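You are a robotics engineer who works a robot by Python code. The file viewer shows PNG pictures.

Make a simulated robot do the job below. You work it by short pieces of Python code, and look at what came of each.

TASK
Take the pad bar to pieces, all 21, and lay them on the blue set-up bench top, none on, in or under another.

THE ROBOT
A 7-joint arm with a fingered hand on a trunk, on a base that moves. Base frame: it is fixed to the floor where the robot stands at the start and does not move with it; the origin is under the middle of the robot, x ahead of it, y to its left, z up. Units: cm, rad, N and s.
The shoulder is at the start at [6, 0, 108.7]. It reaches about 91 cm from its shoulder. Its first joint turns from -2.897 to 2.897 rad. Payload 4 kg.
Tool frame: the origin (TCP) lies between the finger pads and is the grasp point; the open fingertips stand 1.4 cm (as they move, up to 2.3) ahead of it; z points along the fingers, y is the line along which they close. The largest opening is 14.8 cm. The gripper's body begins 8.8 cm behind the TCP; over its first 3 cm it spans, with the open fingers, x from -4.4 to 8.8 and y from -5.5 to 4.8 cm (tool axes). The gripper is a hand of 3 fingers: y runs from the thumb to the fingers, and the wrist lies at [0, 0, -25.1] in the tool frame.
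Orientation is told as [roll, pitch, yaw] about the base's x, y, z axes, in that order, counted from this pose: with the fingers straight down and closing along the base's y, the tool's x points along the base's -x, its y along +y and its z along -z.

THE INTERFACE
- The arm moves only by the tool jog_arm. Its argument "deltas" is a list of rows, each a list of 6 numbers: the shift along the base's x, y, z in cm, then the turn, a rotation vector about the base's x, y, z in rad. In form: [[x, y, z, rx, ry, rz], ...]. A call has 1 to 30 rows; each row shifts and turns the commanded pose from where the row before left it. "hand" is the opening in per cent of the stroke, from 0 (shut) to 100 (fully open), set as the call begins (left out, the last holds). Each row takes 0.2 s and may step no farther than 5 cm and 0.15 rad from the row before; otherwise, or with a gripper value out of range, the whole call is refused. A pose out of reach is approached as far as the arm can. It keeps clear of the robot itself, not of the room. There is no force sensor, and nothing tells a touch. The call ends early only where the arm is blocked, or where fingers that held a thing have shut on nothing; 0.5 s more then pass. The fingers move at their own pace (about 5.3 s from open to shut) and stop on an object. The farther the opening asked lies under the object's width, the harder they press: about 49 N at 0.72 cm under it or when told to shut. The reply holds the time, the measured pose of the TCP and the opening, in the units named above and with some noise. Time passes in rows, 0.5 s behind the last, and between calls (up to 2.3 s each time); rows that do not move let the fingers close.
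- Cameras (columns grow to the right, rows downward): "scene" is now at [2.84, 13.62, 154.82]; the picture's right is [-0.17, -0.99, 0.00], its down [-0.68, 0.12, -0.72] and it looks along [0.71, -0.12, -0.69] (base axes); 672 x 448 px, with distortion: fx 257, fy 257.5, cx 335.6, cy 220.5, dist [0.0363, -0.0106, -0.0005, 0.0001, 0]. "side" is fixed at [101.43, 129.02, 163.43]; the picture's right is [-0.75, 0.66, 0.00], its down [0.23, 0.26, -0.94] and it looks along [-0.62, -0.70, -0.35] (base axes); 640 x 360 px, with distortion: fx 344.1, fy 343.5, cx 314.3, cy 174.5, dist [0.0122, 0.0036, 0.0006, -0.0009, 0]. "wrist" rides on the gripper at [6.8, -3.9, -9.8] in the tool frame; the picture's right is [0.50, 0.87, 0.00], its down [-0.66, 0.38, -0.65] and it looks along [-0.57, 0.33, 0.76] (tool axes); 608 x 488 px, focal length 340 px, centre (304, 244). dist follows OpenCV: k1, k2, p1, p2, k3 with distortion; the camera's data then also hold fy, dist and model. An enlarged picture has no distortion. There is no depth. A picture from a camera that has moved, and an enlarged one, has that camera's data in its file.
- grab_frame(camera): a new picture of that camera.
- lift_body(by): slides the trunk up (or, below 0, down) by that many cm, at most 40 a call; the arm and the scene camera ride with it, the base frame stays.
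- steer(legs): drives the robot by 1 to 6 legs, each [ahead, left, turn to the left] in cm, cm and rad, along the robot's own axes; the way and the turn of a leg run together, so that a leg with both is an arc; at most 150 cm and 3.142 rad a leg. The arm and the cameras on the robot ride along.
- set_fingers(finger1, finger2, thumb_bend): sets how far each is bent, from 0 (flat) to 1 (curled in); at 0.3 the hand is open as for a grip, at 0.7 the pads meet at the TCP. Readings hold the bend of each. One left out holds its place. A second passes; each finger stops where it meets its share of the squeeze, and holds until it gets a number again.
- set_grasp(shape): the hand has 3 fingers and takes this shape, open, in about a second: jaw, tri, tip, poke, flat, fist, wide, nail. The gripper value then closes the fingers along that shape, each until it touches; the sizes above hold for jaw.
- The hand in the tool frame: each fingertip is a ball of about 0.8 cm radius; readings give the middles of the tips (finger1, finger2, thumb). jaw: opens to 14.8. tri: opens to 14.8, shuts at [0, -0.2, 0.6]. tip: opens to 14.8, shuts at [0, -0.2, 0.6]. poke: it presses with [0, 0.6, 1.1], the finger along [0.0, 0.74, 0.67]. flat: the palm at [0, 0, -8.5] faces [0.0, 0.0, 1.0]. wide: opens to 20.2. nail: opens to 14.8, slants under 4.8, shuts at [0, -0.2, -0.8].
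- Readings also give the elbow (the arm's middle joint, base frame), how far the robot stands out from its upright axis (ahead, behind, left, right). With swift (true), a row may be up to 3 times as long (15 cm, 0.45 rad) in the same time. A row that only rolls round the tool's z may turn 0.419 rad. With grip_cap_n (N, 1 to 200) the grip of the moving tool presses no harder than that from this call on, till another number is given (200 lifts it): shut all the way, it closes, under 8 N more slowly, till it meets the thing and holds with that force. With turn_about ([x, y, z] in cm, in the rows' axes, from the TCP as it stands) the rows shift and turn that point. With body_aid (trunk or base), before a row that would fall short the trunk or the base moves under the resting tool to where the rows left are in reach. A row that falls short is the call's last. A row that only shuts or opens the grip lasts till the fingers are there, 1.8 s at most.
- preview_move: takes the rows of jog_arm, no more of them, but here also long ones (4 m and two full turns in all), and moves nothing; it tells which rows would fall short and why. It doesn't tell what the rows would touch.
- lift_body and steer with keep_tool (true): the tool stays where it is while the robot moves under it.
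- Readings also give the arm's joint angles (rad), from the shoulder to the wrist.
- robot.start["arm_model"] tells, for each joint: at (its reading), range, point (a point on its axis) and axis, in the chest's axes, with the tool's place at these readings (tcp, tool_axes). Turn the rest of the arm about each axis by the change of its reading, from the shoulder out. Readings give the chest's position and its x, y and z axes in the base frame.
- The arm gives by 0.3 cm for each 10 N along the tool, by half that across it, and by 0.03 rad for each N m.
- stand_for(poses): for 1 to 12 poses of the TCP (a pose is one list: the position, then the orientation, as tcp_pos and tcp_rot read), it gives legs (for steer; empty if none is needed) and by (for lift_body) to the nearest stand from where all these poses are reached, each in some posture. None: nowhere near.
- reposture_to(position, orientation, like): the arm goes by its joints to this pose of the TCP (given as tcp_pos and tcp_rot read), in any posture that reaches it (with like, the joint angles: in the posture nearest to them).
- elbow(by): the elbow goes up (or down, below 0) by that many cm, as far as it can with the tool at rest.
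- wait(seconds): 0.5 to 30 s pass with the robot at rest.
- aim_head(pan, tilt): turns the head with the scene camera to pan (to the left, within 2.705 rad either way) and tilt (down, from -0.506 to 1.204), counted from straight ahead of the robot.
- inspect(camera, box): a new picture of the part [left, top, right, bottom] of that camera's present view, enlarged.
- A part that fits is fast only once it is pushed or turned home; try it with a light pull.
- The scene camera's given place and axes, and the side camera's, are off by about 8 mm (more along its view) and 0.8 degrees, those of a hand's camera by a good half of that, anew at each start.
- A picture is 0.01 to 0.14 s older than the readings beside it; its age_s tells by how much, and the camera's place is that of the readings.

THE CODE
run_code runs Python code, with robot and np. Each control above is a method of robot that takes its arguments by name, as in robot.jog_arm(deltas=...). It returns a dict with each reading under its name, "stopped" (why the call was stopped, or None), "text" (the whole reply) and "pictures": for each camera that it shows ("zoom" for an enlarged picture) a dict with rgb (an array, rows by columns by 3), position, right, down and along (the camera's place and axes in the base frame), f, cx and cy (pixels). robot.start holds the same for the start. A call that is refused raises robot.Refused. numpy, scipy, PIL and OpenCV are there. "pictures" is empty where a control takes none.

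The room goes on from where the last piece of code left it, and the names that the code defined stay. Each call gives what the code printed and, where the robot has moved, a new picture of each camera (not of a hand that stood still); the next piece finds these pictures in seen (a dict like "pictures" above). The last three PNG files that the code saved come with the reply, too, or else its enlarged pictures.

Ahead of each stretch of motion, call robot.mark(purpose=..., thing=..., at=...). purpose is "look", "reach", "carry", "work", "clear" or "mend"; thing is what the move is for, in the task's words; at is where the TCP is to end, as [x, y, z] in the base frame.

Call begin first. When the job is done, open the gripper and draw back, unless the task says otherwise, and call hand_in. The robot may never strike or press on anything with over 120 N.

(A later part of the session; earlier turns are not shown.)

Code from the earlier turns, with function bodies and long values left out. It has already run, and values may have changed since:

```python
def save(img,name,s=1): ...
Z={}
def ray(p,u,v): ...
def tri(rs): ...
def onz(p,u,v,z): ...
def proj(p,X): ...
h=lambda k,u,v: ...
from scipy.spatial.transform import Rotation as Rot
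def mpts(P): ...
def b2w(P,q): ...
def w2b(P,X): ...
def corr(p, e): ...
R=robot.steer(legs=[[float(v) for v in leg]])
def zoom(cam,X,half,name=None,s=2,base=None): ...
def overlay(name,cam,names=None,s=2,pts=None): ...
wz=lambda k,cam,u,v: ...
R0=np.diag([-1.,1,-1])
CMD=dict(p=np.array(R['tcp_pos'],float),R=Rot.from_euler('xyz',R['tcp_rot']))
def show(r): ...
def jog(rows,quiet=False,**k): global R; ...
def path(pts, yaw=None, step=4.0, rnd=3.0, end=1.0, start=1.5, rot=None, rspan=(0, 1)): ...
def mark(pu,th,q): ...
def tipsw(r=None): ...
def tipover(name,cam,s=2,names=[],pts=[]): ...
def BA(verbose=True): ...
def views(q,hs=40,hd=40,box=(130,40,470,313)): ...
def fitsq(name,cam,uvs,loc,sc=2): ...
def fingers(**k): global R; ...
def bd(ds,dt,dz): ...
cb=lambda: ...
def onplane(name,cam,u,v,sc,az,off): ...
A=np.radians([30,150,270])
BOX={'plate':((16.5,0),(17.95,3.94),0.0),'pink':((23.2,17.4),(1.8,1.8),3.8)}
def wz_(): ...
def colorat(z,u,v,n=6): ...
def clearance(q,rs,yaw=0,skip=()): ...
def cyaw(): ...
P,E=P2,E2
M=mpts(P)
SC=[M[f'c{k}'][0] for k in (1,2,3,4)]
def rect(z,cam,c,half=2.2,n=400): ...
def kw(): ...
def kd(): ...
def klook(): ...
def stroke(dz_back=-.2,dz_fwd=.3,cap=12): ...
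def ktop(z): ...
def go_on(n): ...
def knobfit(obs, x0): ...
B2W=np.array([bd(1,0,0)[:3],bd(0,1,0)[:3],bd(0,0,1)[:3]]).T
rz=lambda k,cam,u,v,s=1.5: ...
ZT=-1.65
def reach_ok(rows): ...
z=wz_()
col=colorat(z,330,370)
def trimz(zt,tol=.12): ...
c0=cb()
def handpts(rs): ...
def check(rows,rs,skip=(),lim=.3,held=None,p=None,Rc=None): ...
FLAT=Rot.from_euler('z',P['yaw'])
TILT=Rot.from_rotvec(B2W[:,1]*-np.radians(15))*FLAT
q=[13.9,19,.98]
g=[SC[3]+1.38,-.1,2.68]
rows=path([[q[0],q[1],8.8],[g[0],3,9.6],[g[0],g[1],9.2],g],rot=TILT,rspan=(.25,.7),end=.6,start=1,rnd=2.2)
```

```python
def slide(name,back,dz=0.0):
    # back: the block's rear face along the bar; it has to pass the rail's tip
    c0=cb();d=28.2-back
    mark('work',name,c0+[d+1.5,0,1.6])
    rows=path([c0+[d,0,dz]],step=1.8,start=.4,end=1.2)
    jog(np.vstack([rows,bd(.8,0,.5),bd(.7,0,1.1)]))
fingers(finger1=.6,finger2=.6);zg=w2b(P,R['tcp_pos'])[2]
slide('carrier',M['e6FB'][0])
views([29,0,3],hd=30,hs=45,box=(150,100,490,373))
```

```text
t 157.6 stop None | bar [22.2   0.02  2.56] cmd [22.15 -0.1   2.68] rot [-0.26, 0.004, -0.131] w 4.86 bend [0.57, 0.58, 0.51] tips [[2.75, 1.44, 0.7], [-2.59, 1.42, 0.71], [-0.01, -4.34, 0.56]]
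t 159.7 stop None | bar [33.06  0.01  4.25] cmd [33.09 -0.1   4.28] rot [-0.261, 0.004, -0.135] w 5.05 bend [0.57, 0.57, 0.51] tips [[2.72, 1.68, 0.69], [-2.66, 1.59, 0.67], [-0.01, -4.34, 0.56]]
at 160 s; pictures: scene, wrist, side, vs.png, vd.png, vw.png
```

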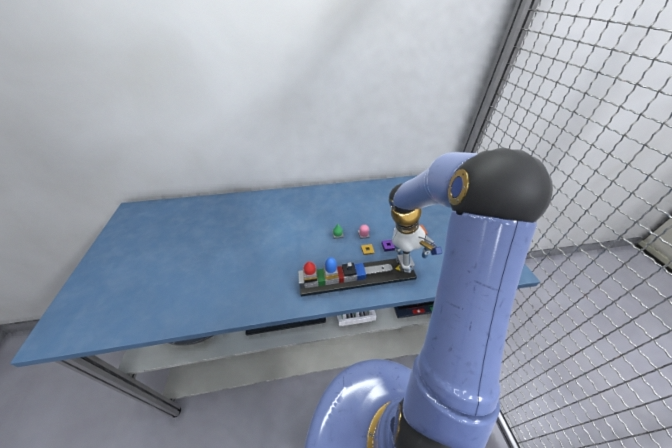

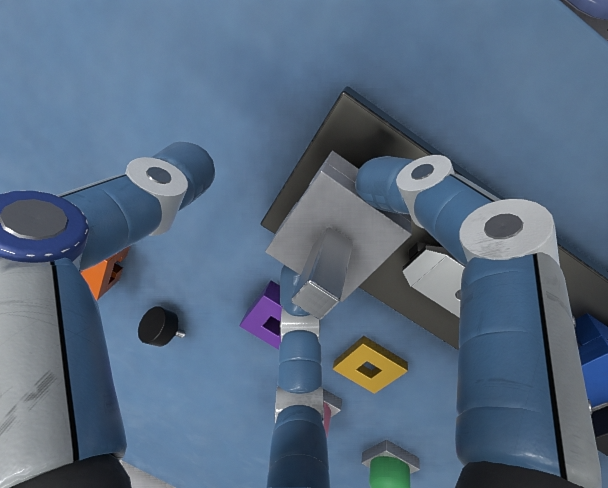

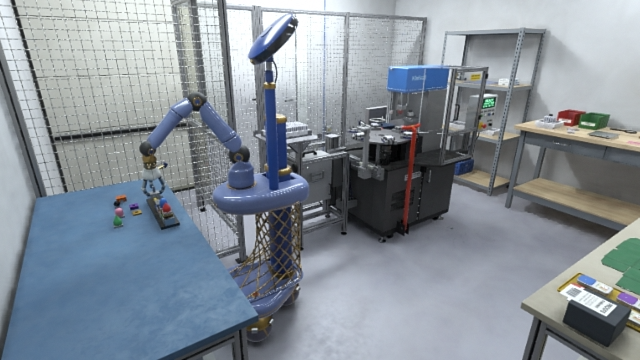

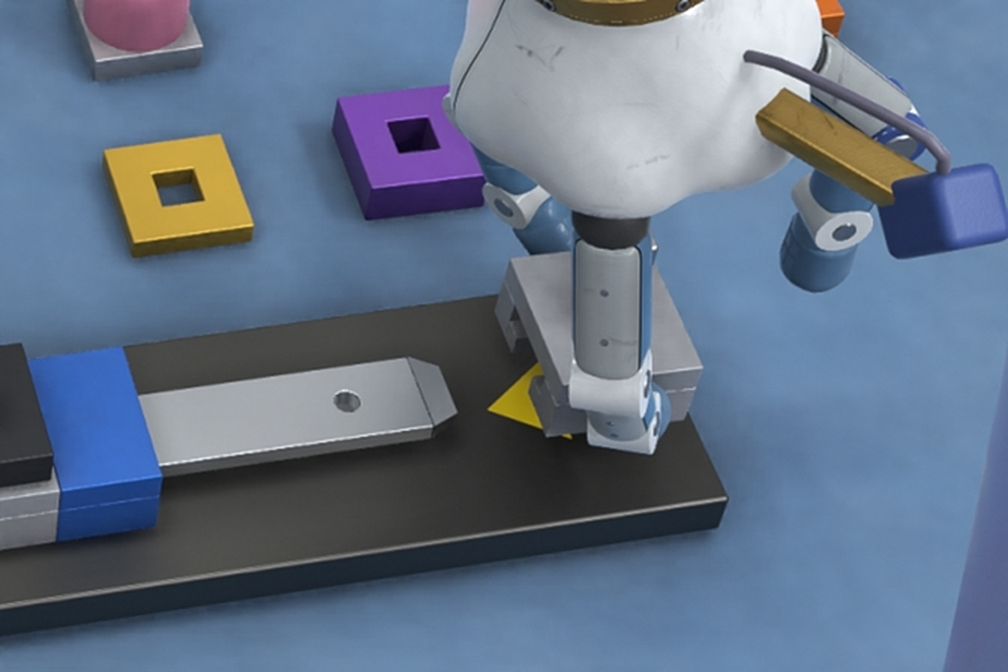

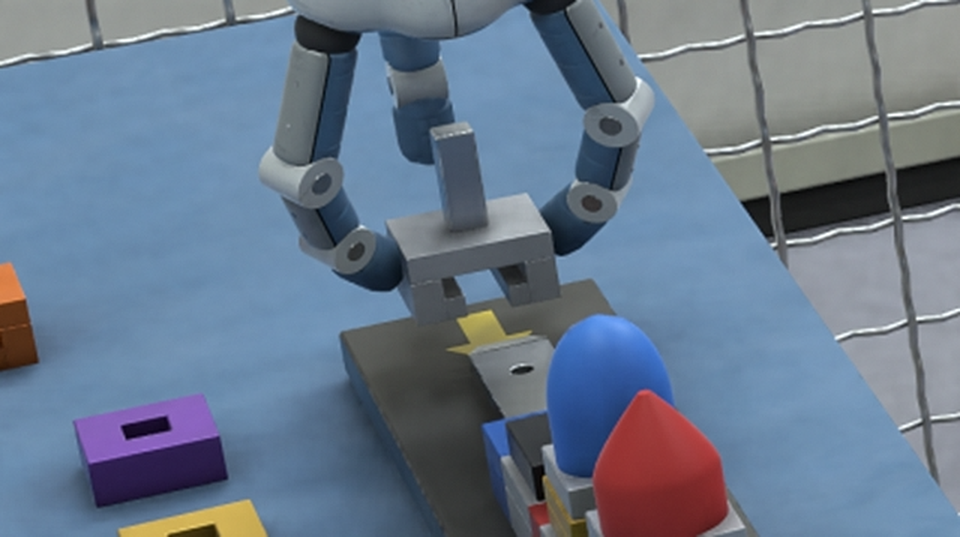

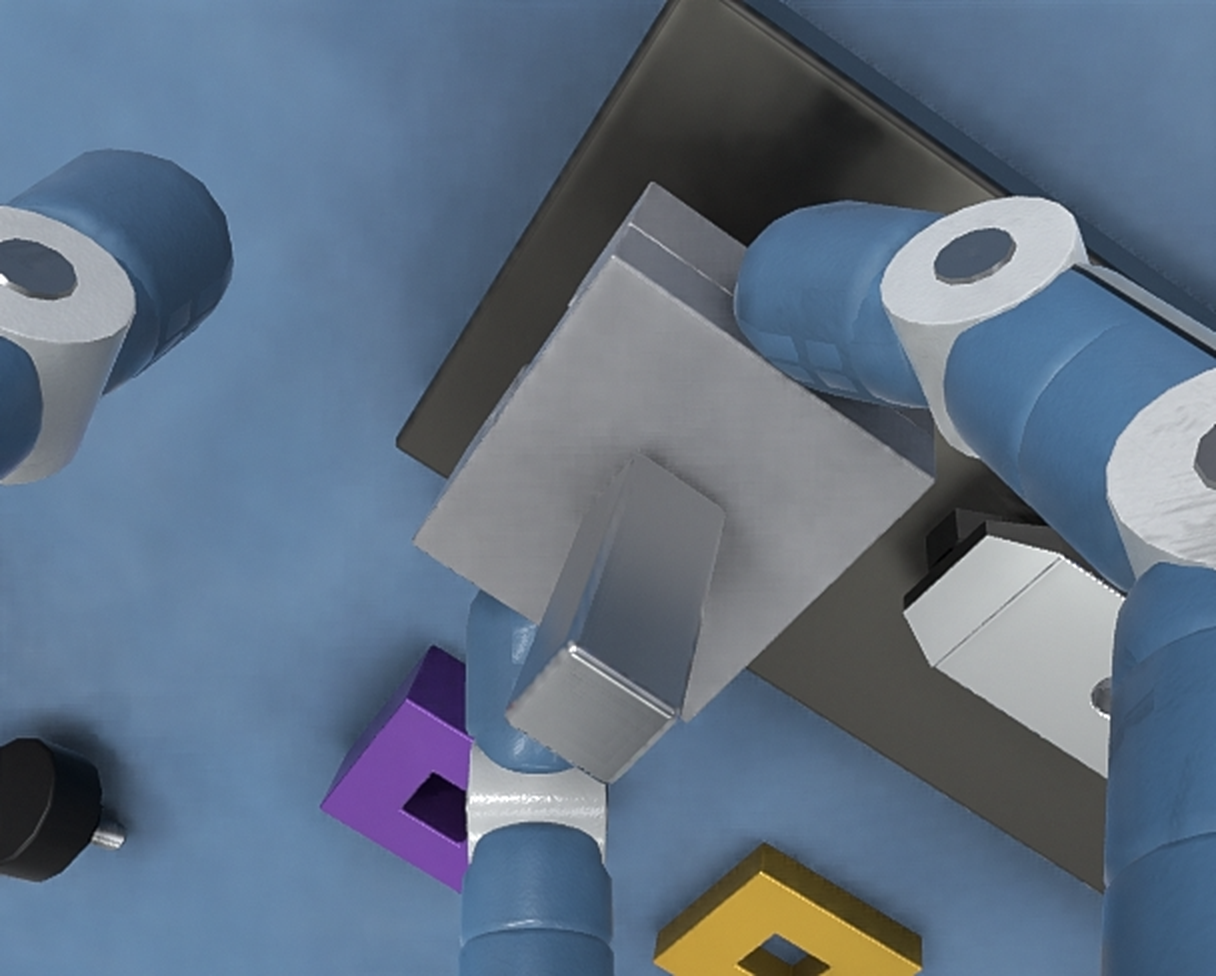

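```python
def put(name,key,c,off,zq,half,top,via,rs=(3.1,3.1,4.28),rel=.515,post=False):
    q=[c[0]+off,c[1]-.1,zq]
    mark('carry',name,q)
    rows=path(via(q)+[q],start=1.8,end=.4,rnd=3)
    check([[0]*6],(8.2-18.5*(rel-.3),)*2+(rs[2],),p=b2w(P,q))
    jog(reach_ok(check(rows,[rs],held=(-off,half[0],half[1],zq-ZT))))
    Z['pre']=wz_()
    mark('clear',name,[q[0],q[1],q[2]+5])
    fingers(finger1=rel,finger2=rel);Z['post']=wz_()
    BOX[key]=(tuple(c),half,ZT+top)
    if post: BOX[key+'p']=(tuple(c),(.6,.6),ZT+5.8)
    save(np.hstack([Z['pre']['rgb'],Z['post']['rgb']]),'cmp.png')
del BOX['post4'];e_=M['e6FB'][0];BOX['blocks']=((e_/2,0),(e_/2,2.17),2.4)
put('carrier','c4',(39.8,5.8),1.38,1.02,(2.0,2.17),2.4,lambda q:[[q[0],q[1],4.8]],post=True)
g=[SC[2]+1.15,-.1,4.22];c0=cb()
mark('reach','black shim',g)
rows=path([[c0[0],c0[1],7.5],[g[0]+3,g[1],8.3],[g[0],g[1],6.5],g],end=.6,start=1,rnd=2.2)
jog(reach_ok(check(rows,[4.28])),grip_cap_n=12)
fingers(finger1=.615,finger2=.615);zg=w2b(P,R['tcp_pos'])[2];print(w2b(P,tipsw()))
mark('work','black shim',cb()+[0,0,4.4])
jog([bd(-.06,0,.4),bd(0,0,.6)])
zoom('scene',b2w(P,[SC[2],0,4]),35,'vs',s=1.5);Z['vw']=wz_();save(Z['vw']['rgb'],'vw.png',1.5)
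```

```text
clear {}
  clear {}
t 161.0 stop None | bar [41.18  5.81  1.1 ] cmd [41.18  5.7   1.02] rot [-0.261, 0.006, -0.135] w 5.09 bend [0.57, 0.57, 0.51] tips [[2.72, 1.68, 0.69], [-2.66, 1.59, 0.67], [-0.01, -4.34, 0.56]]
t 161.9 stop None | bar [41.14  5.79  1.11] cmd [41.18  5.7   1.02] rot [-0.261, 0.004, -0.135] w 6.03 bend [0.51, 0.51, 0.51] tips [[3.67, 2.19, 0.6], [-3.84, 2.27, 0.59], [-0.01, -4.34, 0.56]]
  clear {'c4': 0.52, 'st3': 0.83, 'blocks': 0.67}
t 164.7 stop None | bar [14.92 -0.05  4.2 ] cmd [15.06 -0.1   4.22] rot [-0.263, 0.0, -0.133] w 5.98 bend [0.51, 0.51, 0.51] tips [[3.67, 2.19, 0.6], [-3.68, 2.17, 0.57], [-0.01, -4.34, 0.56]]
t 166.0 stop None | bar [14.91 -0.03  4.21] cmd [15.06 -0.1   4.22] rot [-0.261, 0.0, -0.131] w 4.64 bend [0.59, 0.59, 0.51] tips [[2.46, 1.33, 0.72], [-2.47, 1.16, 0.72], [-0.01, -4.34, 0.56]]
[[13.81 -2.49  3.18]
 [13.98  2.44  3.22]
 [19.25 -0.03  4.79]]
t 166.8 stop None | bar [15.01 -0.05  5.2 ] cmd [15.   -0.1   5.22] rot [-0.263, -0.001, -0.131] w 4.7 bend [0.59, 0.59, 0.51] tips [[2.49, 1.39, 0.72], [-2.47, 1.4, 0.76], [-0.01, -4.34, 0.56]]
at 167 s; pictures: scene, wrist, side, cmp.png, vs.png, vw.png
```

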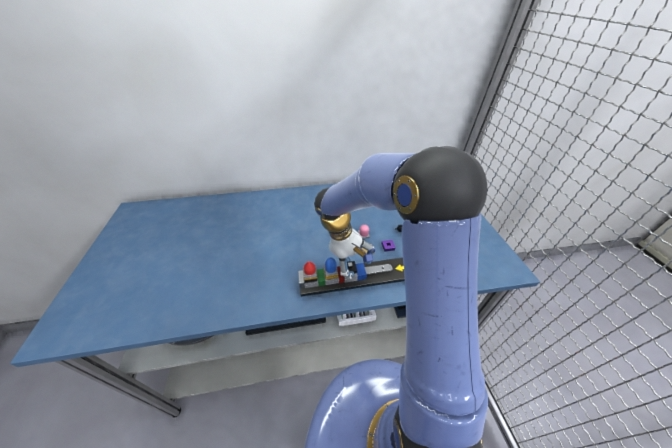

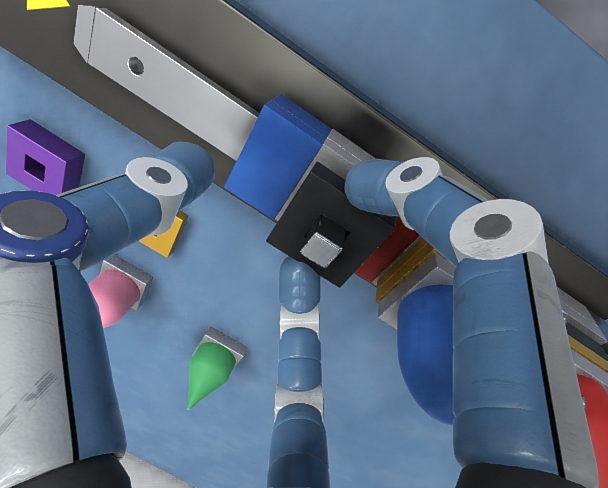

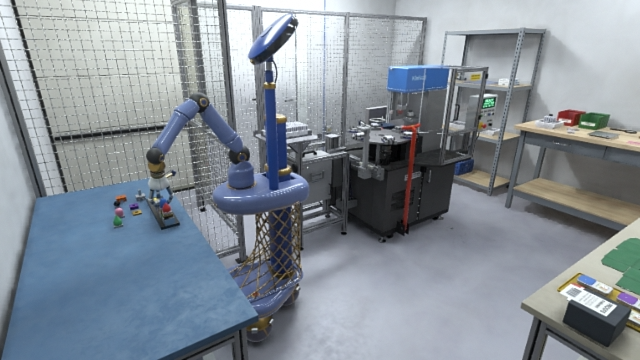

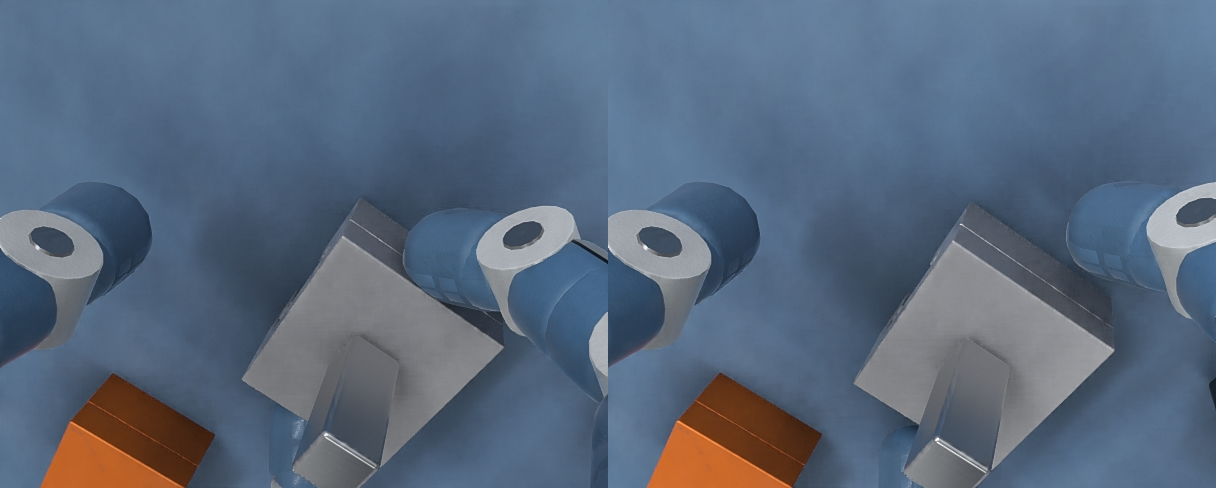

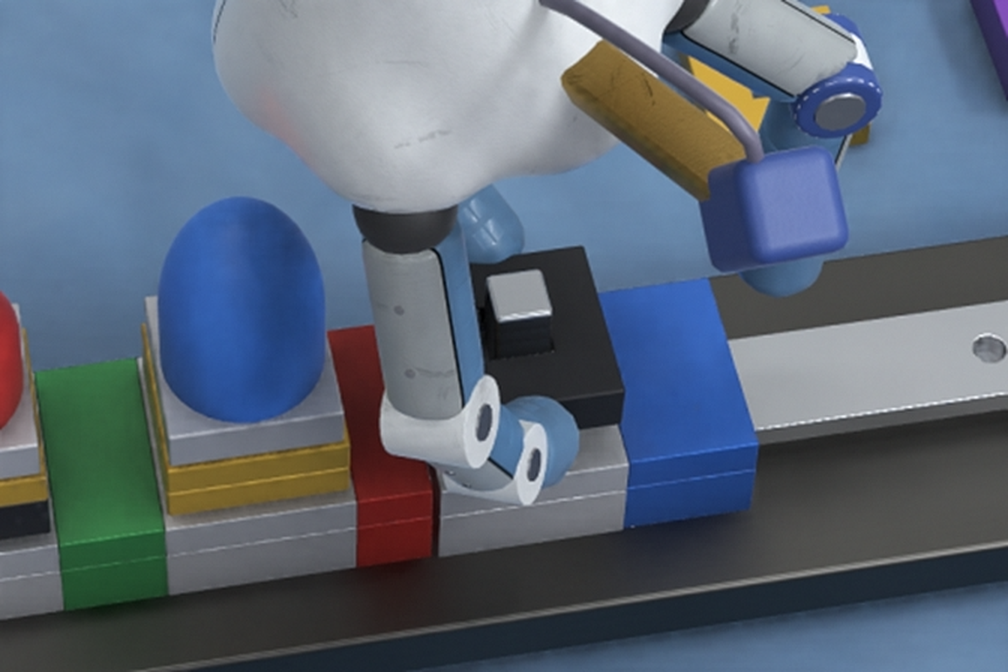

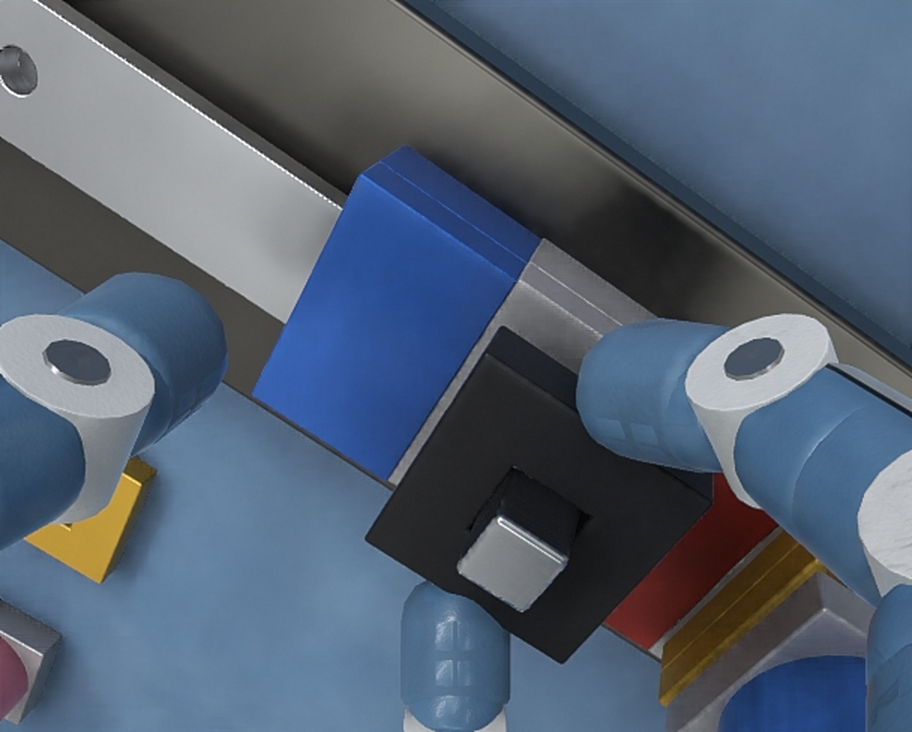

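```python
def same(z0,z1,box=(270,290,440,400)):
    a=z0['rgb'][box[1]:box[3],box[0]:box[2]].astype(float);b=z1['rgb'][box[1]:box[3],box[0]:box[2]].astype(float)
    return float(np.median(np.abs(a-b).mean(2)))
jog([bd(.04,0,.9),bd(0,0,1.1),bd(0,0,1.3)])
z=wz_();print(same(Z['vw'],z));assert same(Z['vw'],z)<30
del BOX['st3']
put('black shim','k3',(14.6,10.0),1.15,.27,(1.86,1.86),1.2,lambda q:[[q[0],q[1],8.7]],rs=(2.85,2.85,4.28))
g=[17.5+1.38,-.1,2.6];c0=cb()
mark('reach','blue spacer',g)
rows=path([[c0[0],c0[1],5],[g[0]+.8,5,9],[g[0]+.5,g[1],9],[g[0],g[1],5],g],end=.6,start=1,rnd=2.2)
jog(reach_ok(check(rows,[4.28])),grip_cap_n=20)
fingers(finger1=.6,finger2=.6);zg=w2b(P,R['tcp_pos'])[2];print(w2b(P,tipsw()))
slide('blue spacer',M['e5FB'][0]+.15)
zoom('scene',b2w(P,[24,0,3]),55,'vs',s=1.5);Z['vw']=wz_();save(Z['vw']['rgb'],'vw.png',1.5)
```

```text
t 167.8 stop None | bar [15.07  0.02  8.34] cmd [15.04 -0.1   8.52] rot [-0.261, -0.001, -0.131] w 4.72 bend [0.59, 0.59, 0.51] tips [[2.49, 1.39, 0.72], [-2.47, 1.4, 0.76], [-0.01, -4.34, 0.56]]
5.0
  clear {'plate': 0.8, 'y4': 0.94}
  clear {'post3': 0.89, 'held/post3': 0.81, 'y4': 0.94, 'plate': 1.35}
t 169.7 stop None | bar [15.6  10.02  0.12] cmd [15.75  9.9   0.27] rot [-0.261, 0.0, -0.133] w 4.7 bend [0.59, 0.59, 0.51] tips [[2.49, 1.39, 0.72], [-2.47, 1.4, 0.76], [-0.01, -4.34, 0.56]]
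t 171.0 stop None | bar [15.64 10.    0.39] cmd [15.75  9.9   0.27] rot [-0.26, 0.002, -0.132] w 6.01 bend [0.5, 0.49, 0.51] tips [[3.83, 2.21, 0.75], [-4.0, 2.31, 0.8], [-0.01, -4.34, 0.56]]
  clear {'plate': 0.55, 'y4': 1.29, 'k3': 0.83, 'blocks': 0.52, 'rail': 0.66}
t 172.9 stop None | bar [18.79  0.07  2.44] cmd [18.88 -0.1   2.6 ] rot [-0.265, 0.002, -0.132] w 5.91 bend [0.51, 0.51, 0.51] tips [[3.79, 2.06, 0.55], [-3.7, 2.05, 0.53], [-0.01, -4.34, 0.56]]
t 174.1 stop None | bar [18.81  0.08  2.46] cmd [18.88 -0.1   2.6 ] rot [-0.263, 0.002, -0.134] w 4.85 bend [0.57, 0.58, 0.51] tips [[2.8, 1.38, 0.7], [-2.75, 1.24, 0.74], [-0.01, -4.34, 0.56]]
[[17.64 -2.72  1.44]
 [17.82  2.83  1.42]
 [23.14  0.07  3.05]]
t 176.5 stop None | bar [32.48 -0.02  4.06] cmd [32.5 -0.1  4.2] rot [-0.263, 0.002, -0.132] w 5.0 bend [0.57, 0.57, 0.51] tips [[2.75, 1.64, 0.69], [-2.72, 1.43, 0.65], [-0.01, -4.34, 0.56]]
at 177 s; pictures: scene, wrist, side, cmp.png, vs.png, vw.png
```

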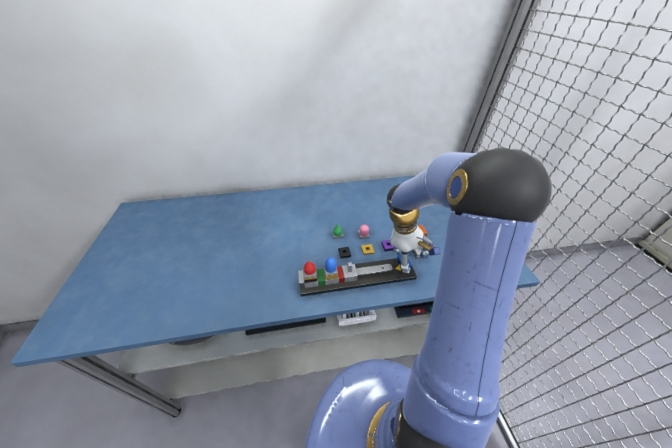

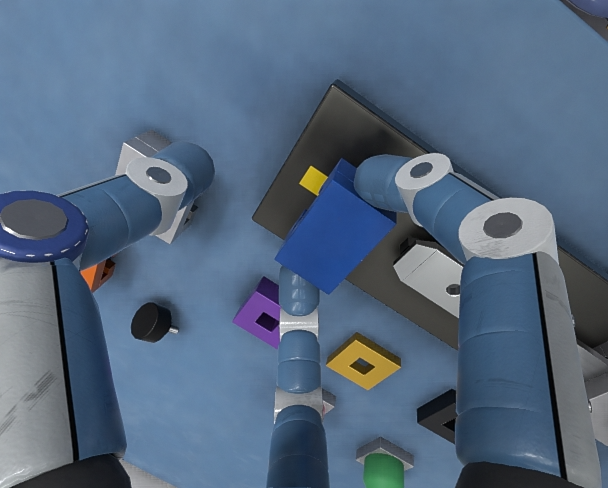

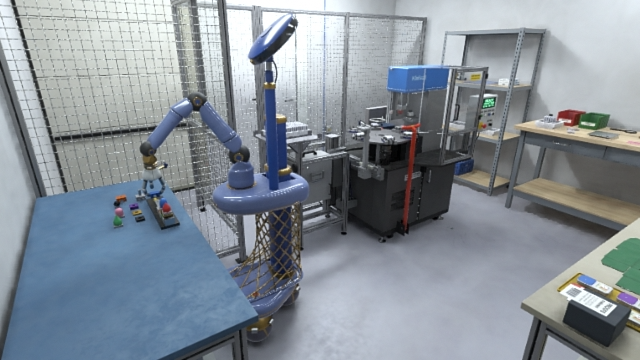

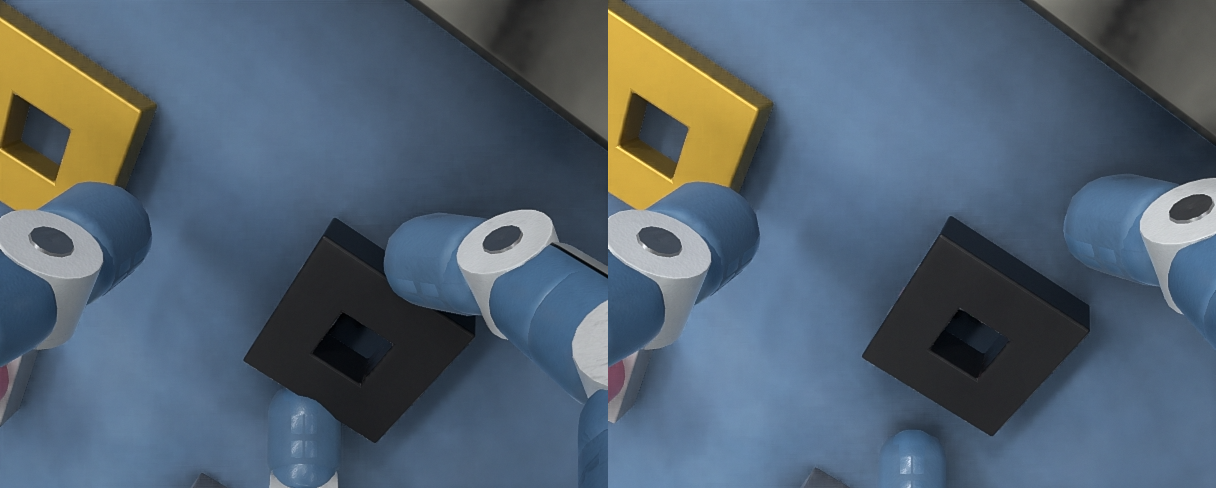

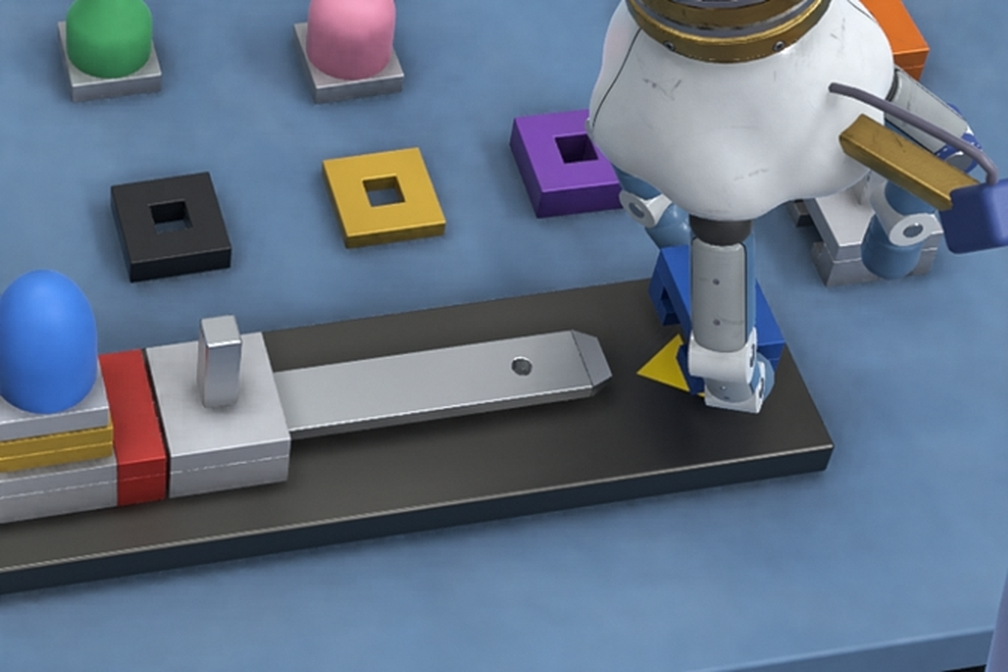

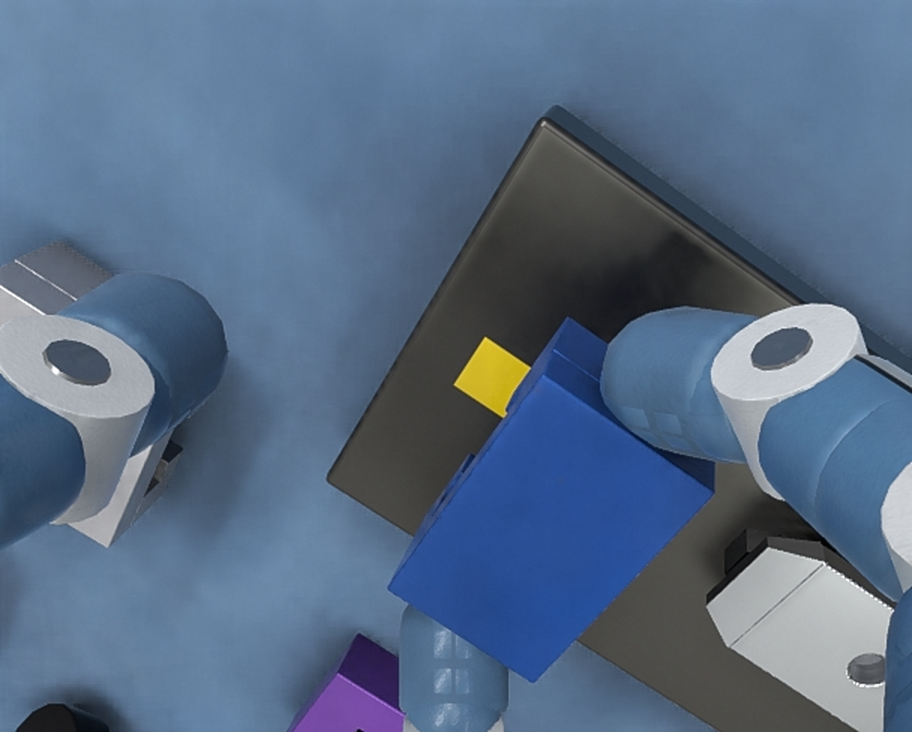

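```python
e_=M['e5FB'][0]+.15;BOX['blocks']=((e_/2,0),(e_/2,2.17),2.4)
put('blue spacer','blue',(46.4,5.8),1.35,.92,(1.42,2.17),2.4,lambda q:[[43,0,6.2],[q[0],q[1],5.0]])
g=[SC[1],-.1,6.8];c0=cb()
jog(check(path([[c0[0],c0[1],4.6]],end=2.6,start=1),4.28))
mark('reach','blue pad',g)
rows=path([[c0[0]-1,c0[1]-.5,8.5],[g[0]+6,g[1],12.3],[g[0],g[1],12.3],g],end=.7,step=4.6,start=2.6,rnd=2,rot=FLAT,rspan=(.1,.7))
jog(reach_ok(check(rows,[3.55,3.7])),hand=37,grip_cap_n=15)
jog([[0]*6],hand=0)
zg=w2b(P,R['tcp_pos'])[2]
mark('work','blue pad',cb()+[0,0,3.0])
jog([bd(0,0,d) for d in (.3,.5,.6,.7,.9)])
zoom('side',b2w(P,[SC[1],0,7]),25,'vd',s=1.5);Z['vw']=wz_();save(Z['vw']['rgb'],'vw.png',1.5)
```

```text
clear {'clamp': 1.32}
  clear {'c4p': 0.9, 'held/c4p': 1.47}
t 178.5 stop None | bar [47.58  5.95  0.86] cmd [47.75  5.7   0.92] rot [-0.263, 0.002, -0.132] w 5.02 bend [0.57, 0.57, 0.51] tips [[2.75, 1.64, 0.69], [-2.72, 1.43, 0.65], [-0.01, -4.34, 0.56]]
t 179.3 stop None | bar [47.59  5.93  0.85] cmd [47.75  5.7   0.92] rot [-0.263, 0.002, -0.134] w 6.0 bend [0.51, 0.51, 0.51] tips [[3.86, 2.12, 0.74], [-3.82, 2.15, 0.62], [-0.01, -4.34, 0.56]]
  clear {'clamp': 1.44, 'blue': 0.52}
t 180.2 stop None | bar [47.72  5.86  4.58] cmd [47.75  5.7   4.6 ] rot [-0.265, 0.0, -0.132] w 5.96 bend [0.51, 0.51, 0.51] tips [[3.86, 2.12, 0.74], [-3.7, 2.18, 0.57], [-0.01, -4.34, 0.56]]
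  clear {'pad2': 0.58, 'post3': 0.44, 'st2': 0.72}
t 183.0 stop None | bar [8.1  0.19 6.76] cmd [ 8.27 -0.1   6.8 ] rot [0.0, 0.002, -0.132] w 5.4 bend [0.55, 0.55, 0.55] tips [[2.94, 1.74, 0.61], [-2.99, 1.7, 0.55], [0.01, -3.46, 0.52]]
t 184.7 stop None | bar [8.16 0.17 6.75] cmd [ 8.27 -0.1   6.8 ] rot [0.0, 0.002, -0.13] w 2.77 bend [0.63, 0.62, 0.62] tips [[1.86, 1.1, 0.65], [-2.02, 1.08, 0.49], [-0.05, -2.21, 0.63]]
t 186.2 stop None | bar [8.31 0.04 9.99] cmd [ 8.27 -0.1   9.8 ] rot [0.0, 0.002, -0.13] w 2.81 bend [0.63, 0.63, 0.62] tips [[1.81, 0.93, 0.66], [-1.86, 1.02, 0.52], [-0.05, -2.21, 0.63]]
at 186 s; pictures: scene, wrist, side, cmp.png, vd.png, vw.png
```

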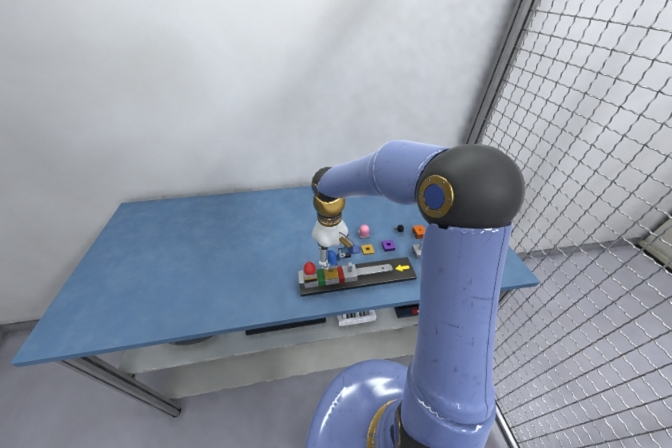

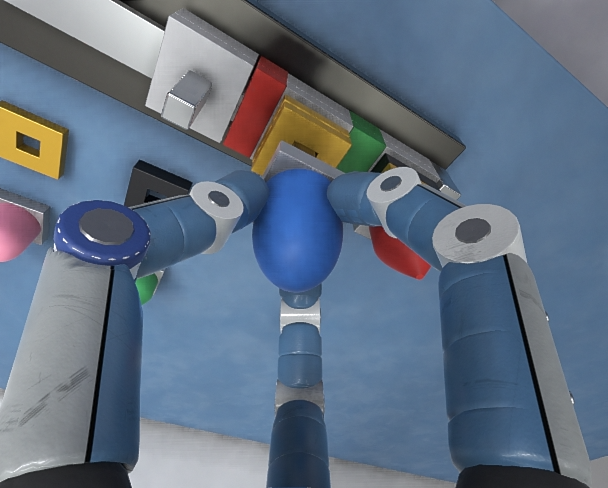

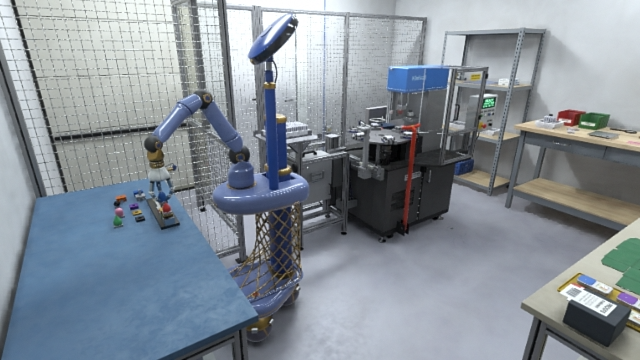

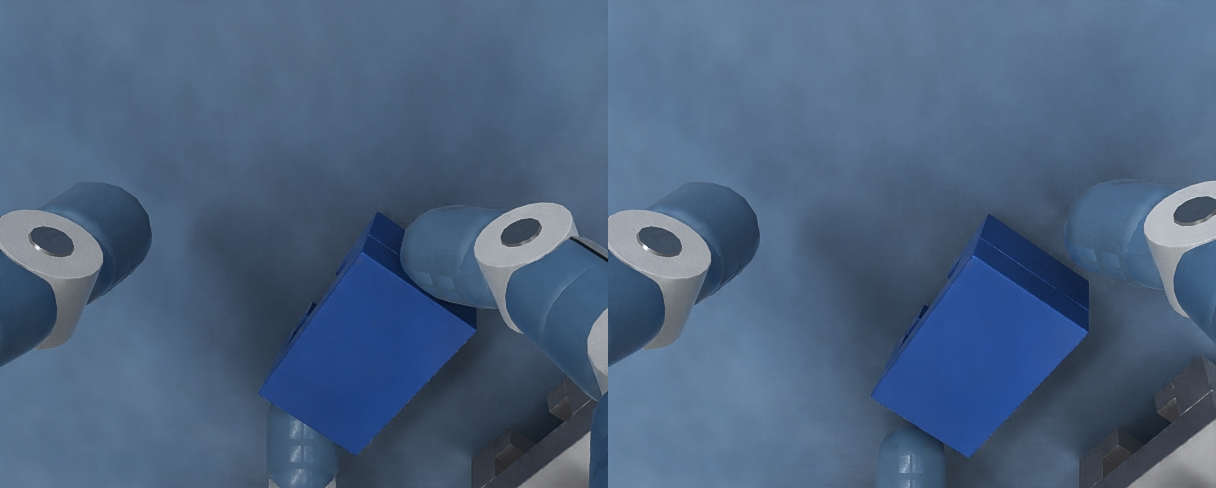

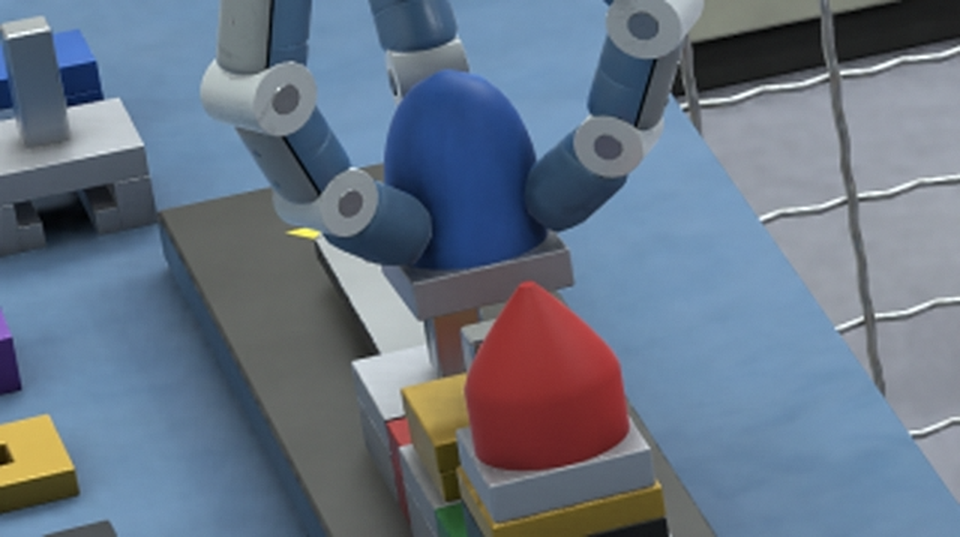

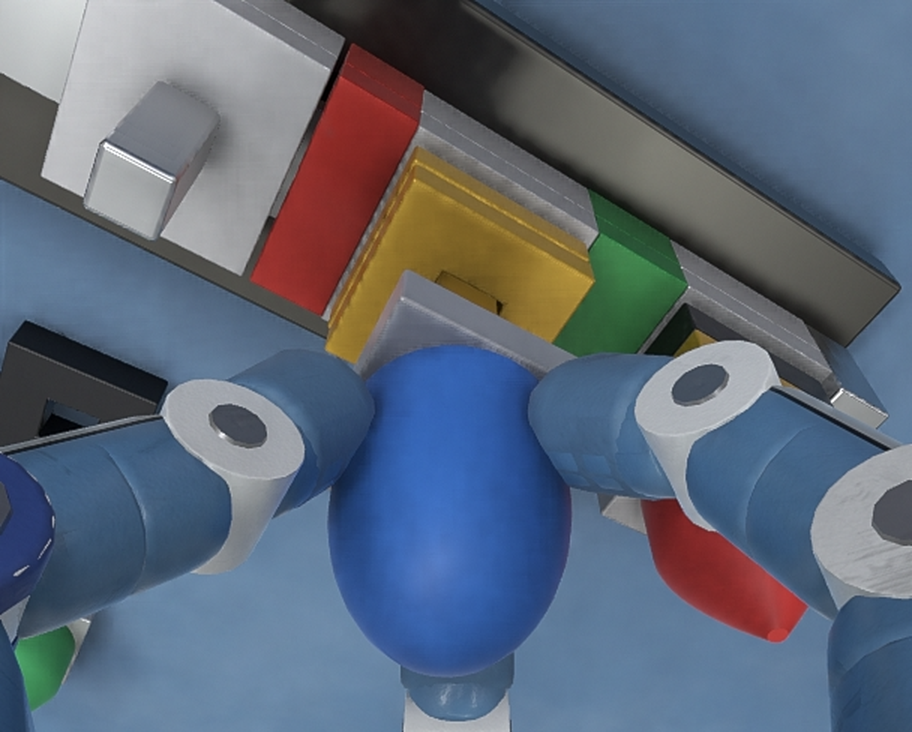

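```python
def putpad(name,key,q):
    mark('carry',name,q);c0=cb()
    jog(reach_ok(check(path([[c0[0]+(q[0]-c0[0])*.27,5,c0[2]+.2],[q[0],q[1],7],q],rnd=4,end=.4),[2.2],held=(0,1.8,1.8,2.65))))
    Z['pre']=wz_()
    mark('clear',name,[q[0],q[1],7])
    check([[0]*6],3.55);jog([[0]*6],hand=37);Z['post']=wz_()
    BOX[key]=((q[0],q[1]+.1),(1.55,1.55),4.0)
    save(np.hstack([Z['pre']['rgb'],Z['post']['rgb']]),'cmp.png')
del BOX['pad2'];BOX['st2']=((SC[1],0),(1.86,1.86),4.0);BOX['post2']=((SC[1],0),(.58,.58),5.8)
putpad('blue pad','bluepad',[5.4,19,1.02])
g=[SC[0],-.15,7.1];c0=cb()
mark('reach','red pad',g)
rows=path([[c0[0],c0[1],8],[g[0]+.5,3.5,12.3],[g[0],g[1],12.3],g],end=.7,start=1,rnd=2)
jog(reach_ok(check(rows,[3.55])))
jog([[0]*6],hand=0)
mark('work','red pad',cb()+[0,0,2.7])
jog([bd(0,0,d) for d in (.3,.4,.5,.7,.8)])
zoom('side',b2w(P,[SC[0],0,7]),28,'vd',s=1.5);Z['vw']=wz_();save(Z['vw']['rgb'],'vw.png',1.5)
```

```text
clear {'held/post2': 1.37, 'pad1': 1.38, 'green': 0.94}
t 188.5 stop None | bar [ 5.3  19.2   0.88] cmd [ 5.4  19.    1.02] rot [0.0, 0.002, -0.13] w 2.8 bend [0.63, 0.62, 0.62] tips [[1.81, 0.93, 0.66], [-2.07, 1.06, 0.55], [-0.05, -2.21, 0.63]]
  clear {'green': 0.55}
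t 189.8 stop None | bar [ 5.3  19.18  0.86] cmd [ 5.4  19.    1.02] rot [0.0, 0.002, -0.13] w 5.3 bend [0.55, 0.55, 0.56] tips [[3.01, 1.79, 0.62], [-3.13, 1.83, 0.61], [0.05, -3.55, 0.58]]
  clear {'green': 0.63, 'bluepad': 0.52, 'pad1': 0.53, 'st1': 0.61, 'post2': 1.24}
t 192.4 stop None | bar [1.96 0.08 7.02] cmd [ 2.01 -0.15  7.1 ] rot [0.0, 0.002, -0.13] w 5.3 bend [0.55, 0.55, 0.56] tips [[3.01, 1.79, 0.62], [-3.13, 1.83, 0.61], [0.05, -3.55, 0.58]]
t 194.0 stop None | bar [2.01 0.07 7.02] cmd [ 2.01 -0.15  7.1 ] rot [0.0, 0.002, -0.13] w 2.69 bend [0.63, 0.62, 0.63] tips [[1.75, 0.98, 0.55], [-2.0, 1.05, 0.56], [0.07, -2.08, 0.64]]
t 195.5 stop None | bar [ 1.95 -0.1   9.77] cmd [ 2.01 -0.15  9.8 ] rot [0.0, 0.002, -0.13] w 2.7 bend [0.63, 0.62, 0.63] tips [[1.75, 0.98, 0.55], [-2.06, 1.23, 0.6], [0.07, -2.08, 0.64]]
at 195 s; pictures: scene, wrist, side, cmp.png, vd.png, vw.png
```

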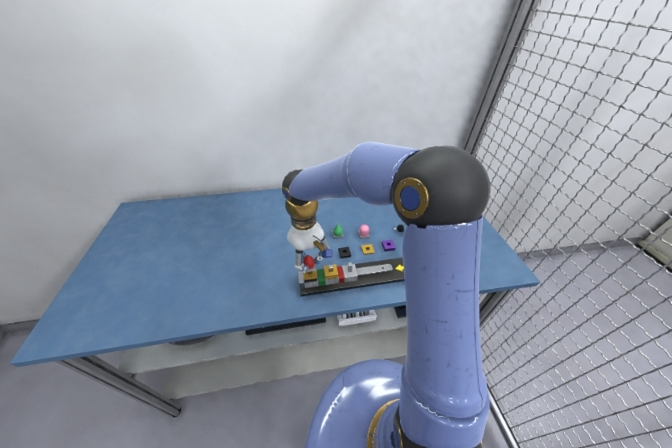

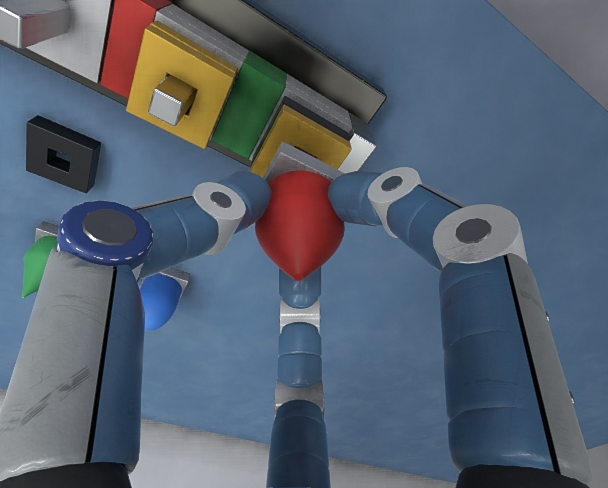

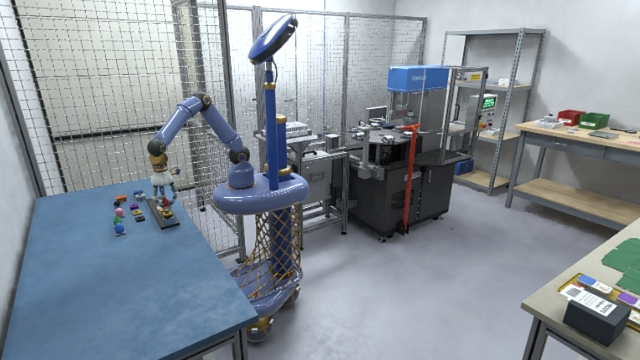

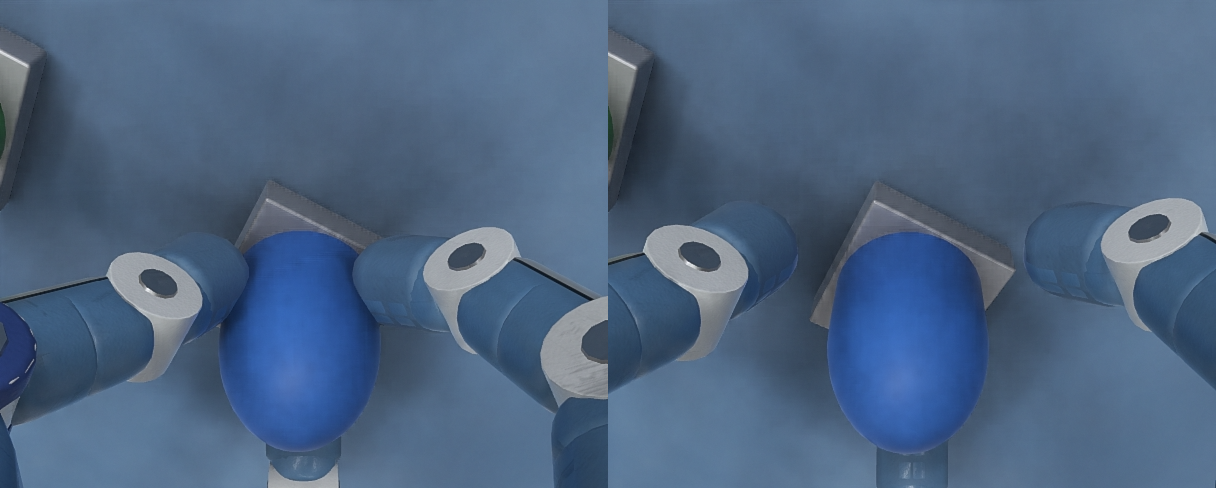

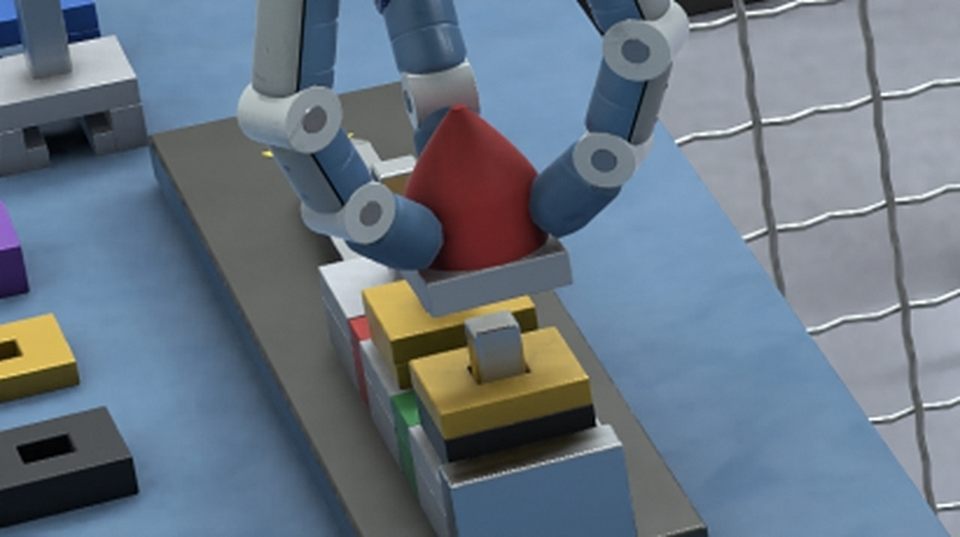

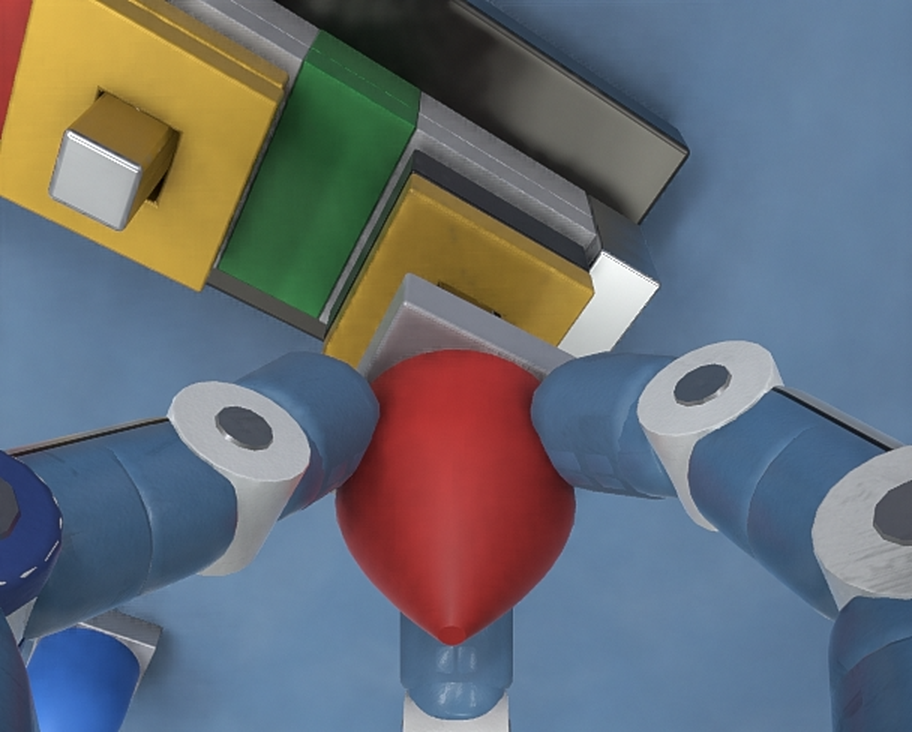

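```python
del BOX['pad1'];BOX['st1']=((SC[0],0),(1.86,1.86),4.4);BOX['post1']=((SC[0],0),(.58,.58),5.8)
putpad('red pad','redpad',[-3.3,18.7,1.0])
BOX['post3']=((SC[2]+.17,0),(.58,.58),5.8)
g=[SC[2]+.17+1.38,-.15,2.68];c0=cb()
jog(check(path([[c0[0],c0[1],4.6]],end=2.6,start=1),3.55))
mark('reach','carrier',g)
rows=path([[c0[0],c0[1],8.6],[g[0],3,9.6],[g[0],g[1],9.2],g],rot=TILT,rspan=(.2,.7),end=.6,start=2.6,rnd=2.2)
jog(reach_ok(check(rows,[4.28])),hand=47,grip_cap_n=20)
fingers(finger1=.6,finger2=.6);zg=w2b(P,R['tcp_pos'])[2];print(w2b(P,tipsw()))
slide('carrier',M['e4FB'][0]+.17)
zoom('scene',b2w(P,[20,0,3]),65,'vs',s=1.5);Z['vw']=wz_();save(Z['vw']['rgb'],'vw.png',1.5)
```

```text
clear {'held/post1': 1.37, 'bluepad': 1.24}
t 197.7 stop None | bar [-3.48 18.75  0.94] cmd [-3.3 18.7  1. ] rot [0.0, 0.002, -0.13] w 2.74 bend [0.63, 0.62, 0.63] tips [[1.75, 0.98, 0.55], [-1.96, 1.12, 0.44], [0.07, -2.08, 0.64]]
  clear {'bluepad': 0.82}
t 199.1 stop None | bar [-3.49 18.76  0.99] cmd [-3.3 18.7  1. ] rot [0.0, 0.002, -0.13] w 5.41 bend [0.55, 0.55, 0.56] tips [[2.94, 1.77, 0.56], [-2.97, 1.72, 0.62], [0.0, -3.5, 0.64]]
  clear {'bluepad': 0.9, 'redpad': 0.52}
t 200.1 stop None | bar [-3.42 18.89  4.43] cmd [-3.3 18.7  4.6] rot [0.002, 0.002, -0.13] w 5.42 bend [0.55, 0.55, 0.56] tips [[3.07, 1.79, 0.56], [-2.97, 1.72, 0.62], [0.0, -3.5, 0.64]]
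  clear {'redpad': 1.31, 'blocks': 0.47, 'plate': 0.63, 'rail': 0.74}
t 202.7 stop None | bar [15.47 -0.04  2.52] cmd [15.46 -0.15  2.68] rot [-0.258, 0.0, -0.13] w 6.96 bend [0.51, 0.51, 0.51] tips [[3.71, 2.19, 0.6], [-3.71, 2.12, 0.58], [0.01, -4.36, 0.59]]
t 204.0 stop None | bar [15.46 -0.03  2.52] cmd [15.46 -0.15  2.68] rot [-0.258, 0.0, -0.13] w 4.74 bend [0.58, 0.57, 0.51] tips [[2.61, 1.48, 0.75], [-2.81, 1.4, 0.72], [0.01, -4.36, 0.59]]
[[14.22 -2.64  1.42]
 [14.3   2.78  1.47]
 [19.83 -0.04  3.07]]
t 206.9 stop None | bar [33.08 -0.01  4.31] cmd [33.09 -0.15  4.28] rot [-0.264, 0.001, -0.13] w 4.99 bend [0.57, 0.57, 0.51] tips [[2.74, 1.77, 0.66], [-2.88, 1.68, 0.71], [0.01, -4.36, 0.59]]
at 207 s; pictures: scene, wrist, side, cmp.png, vs.png, vw.png
```

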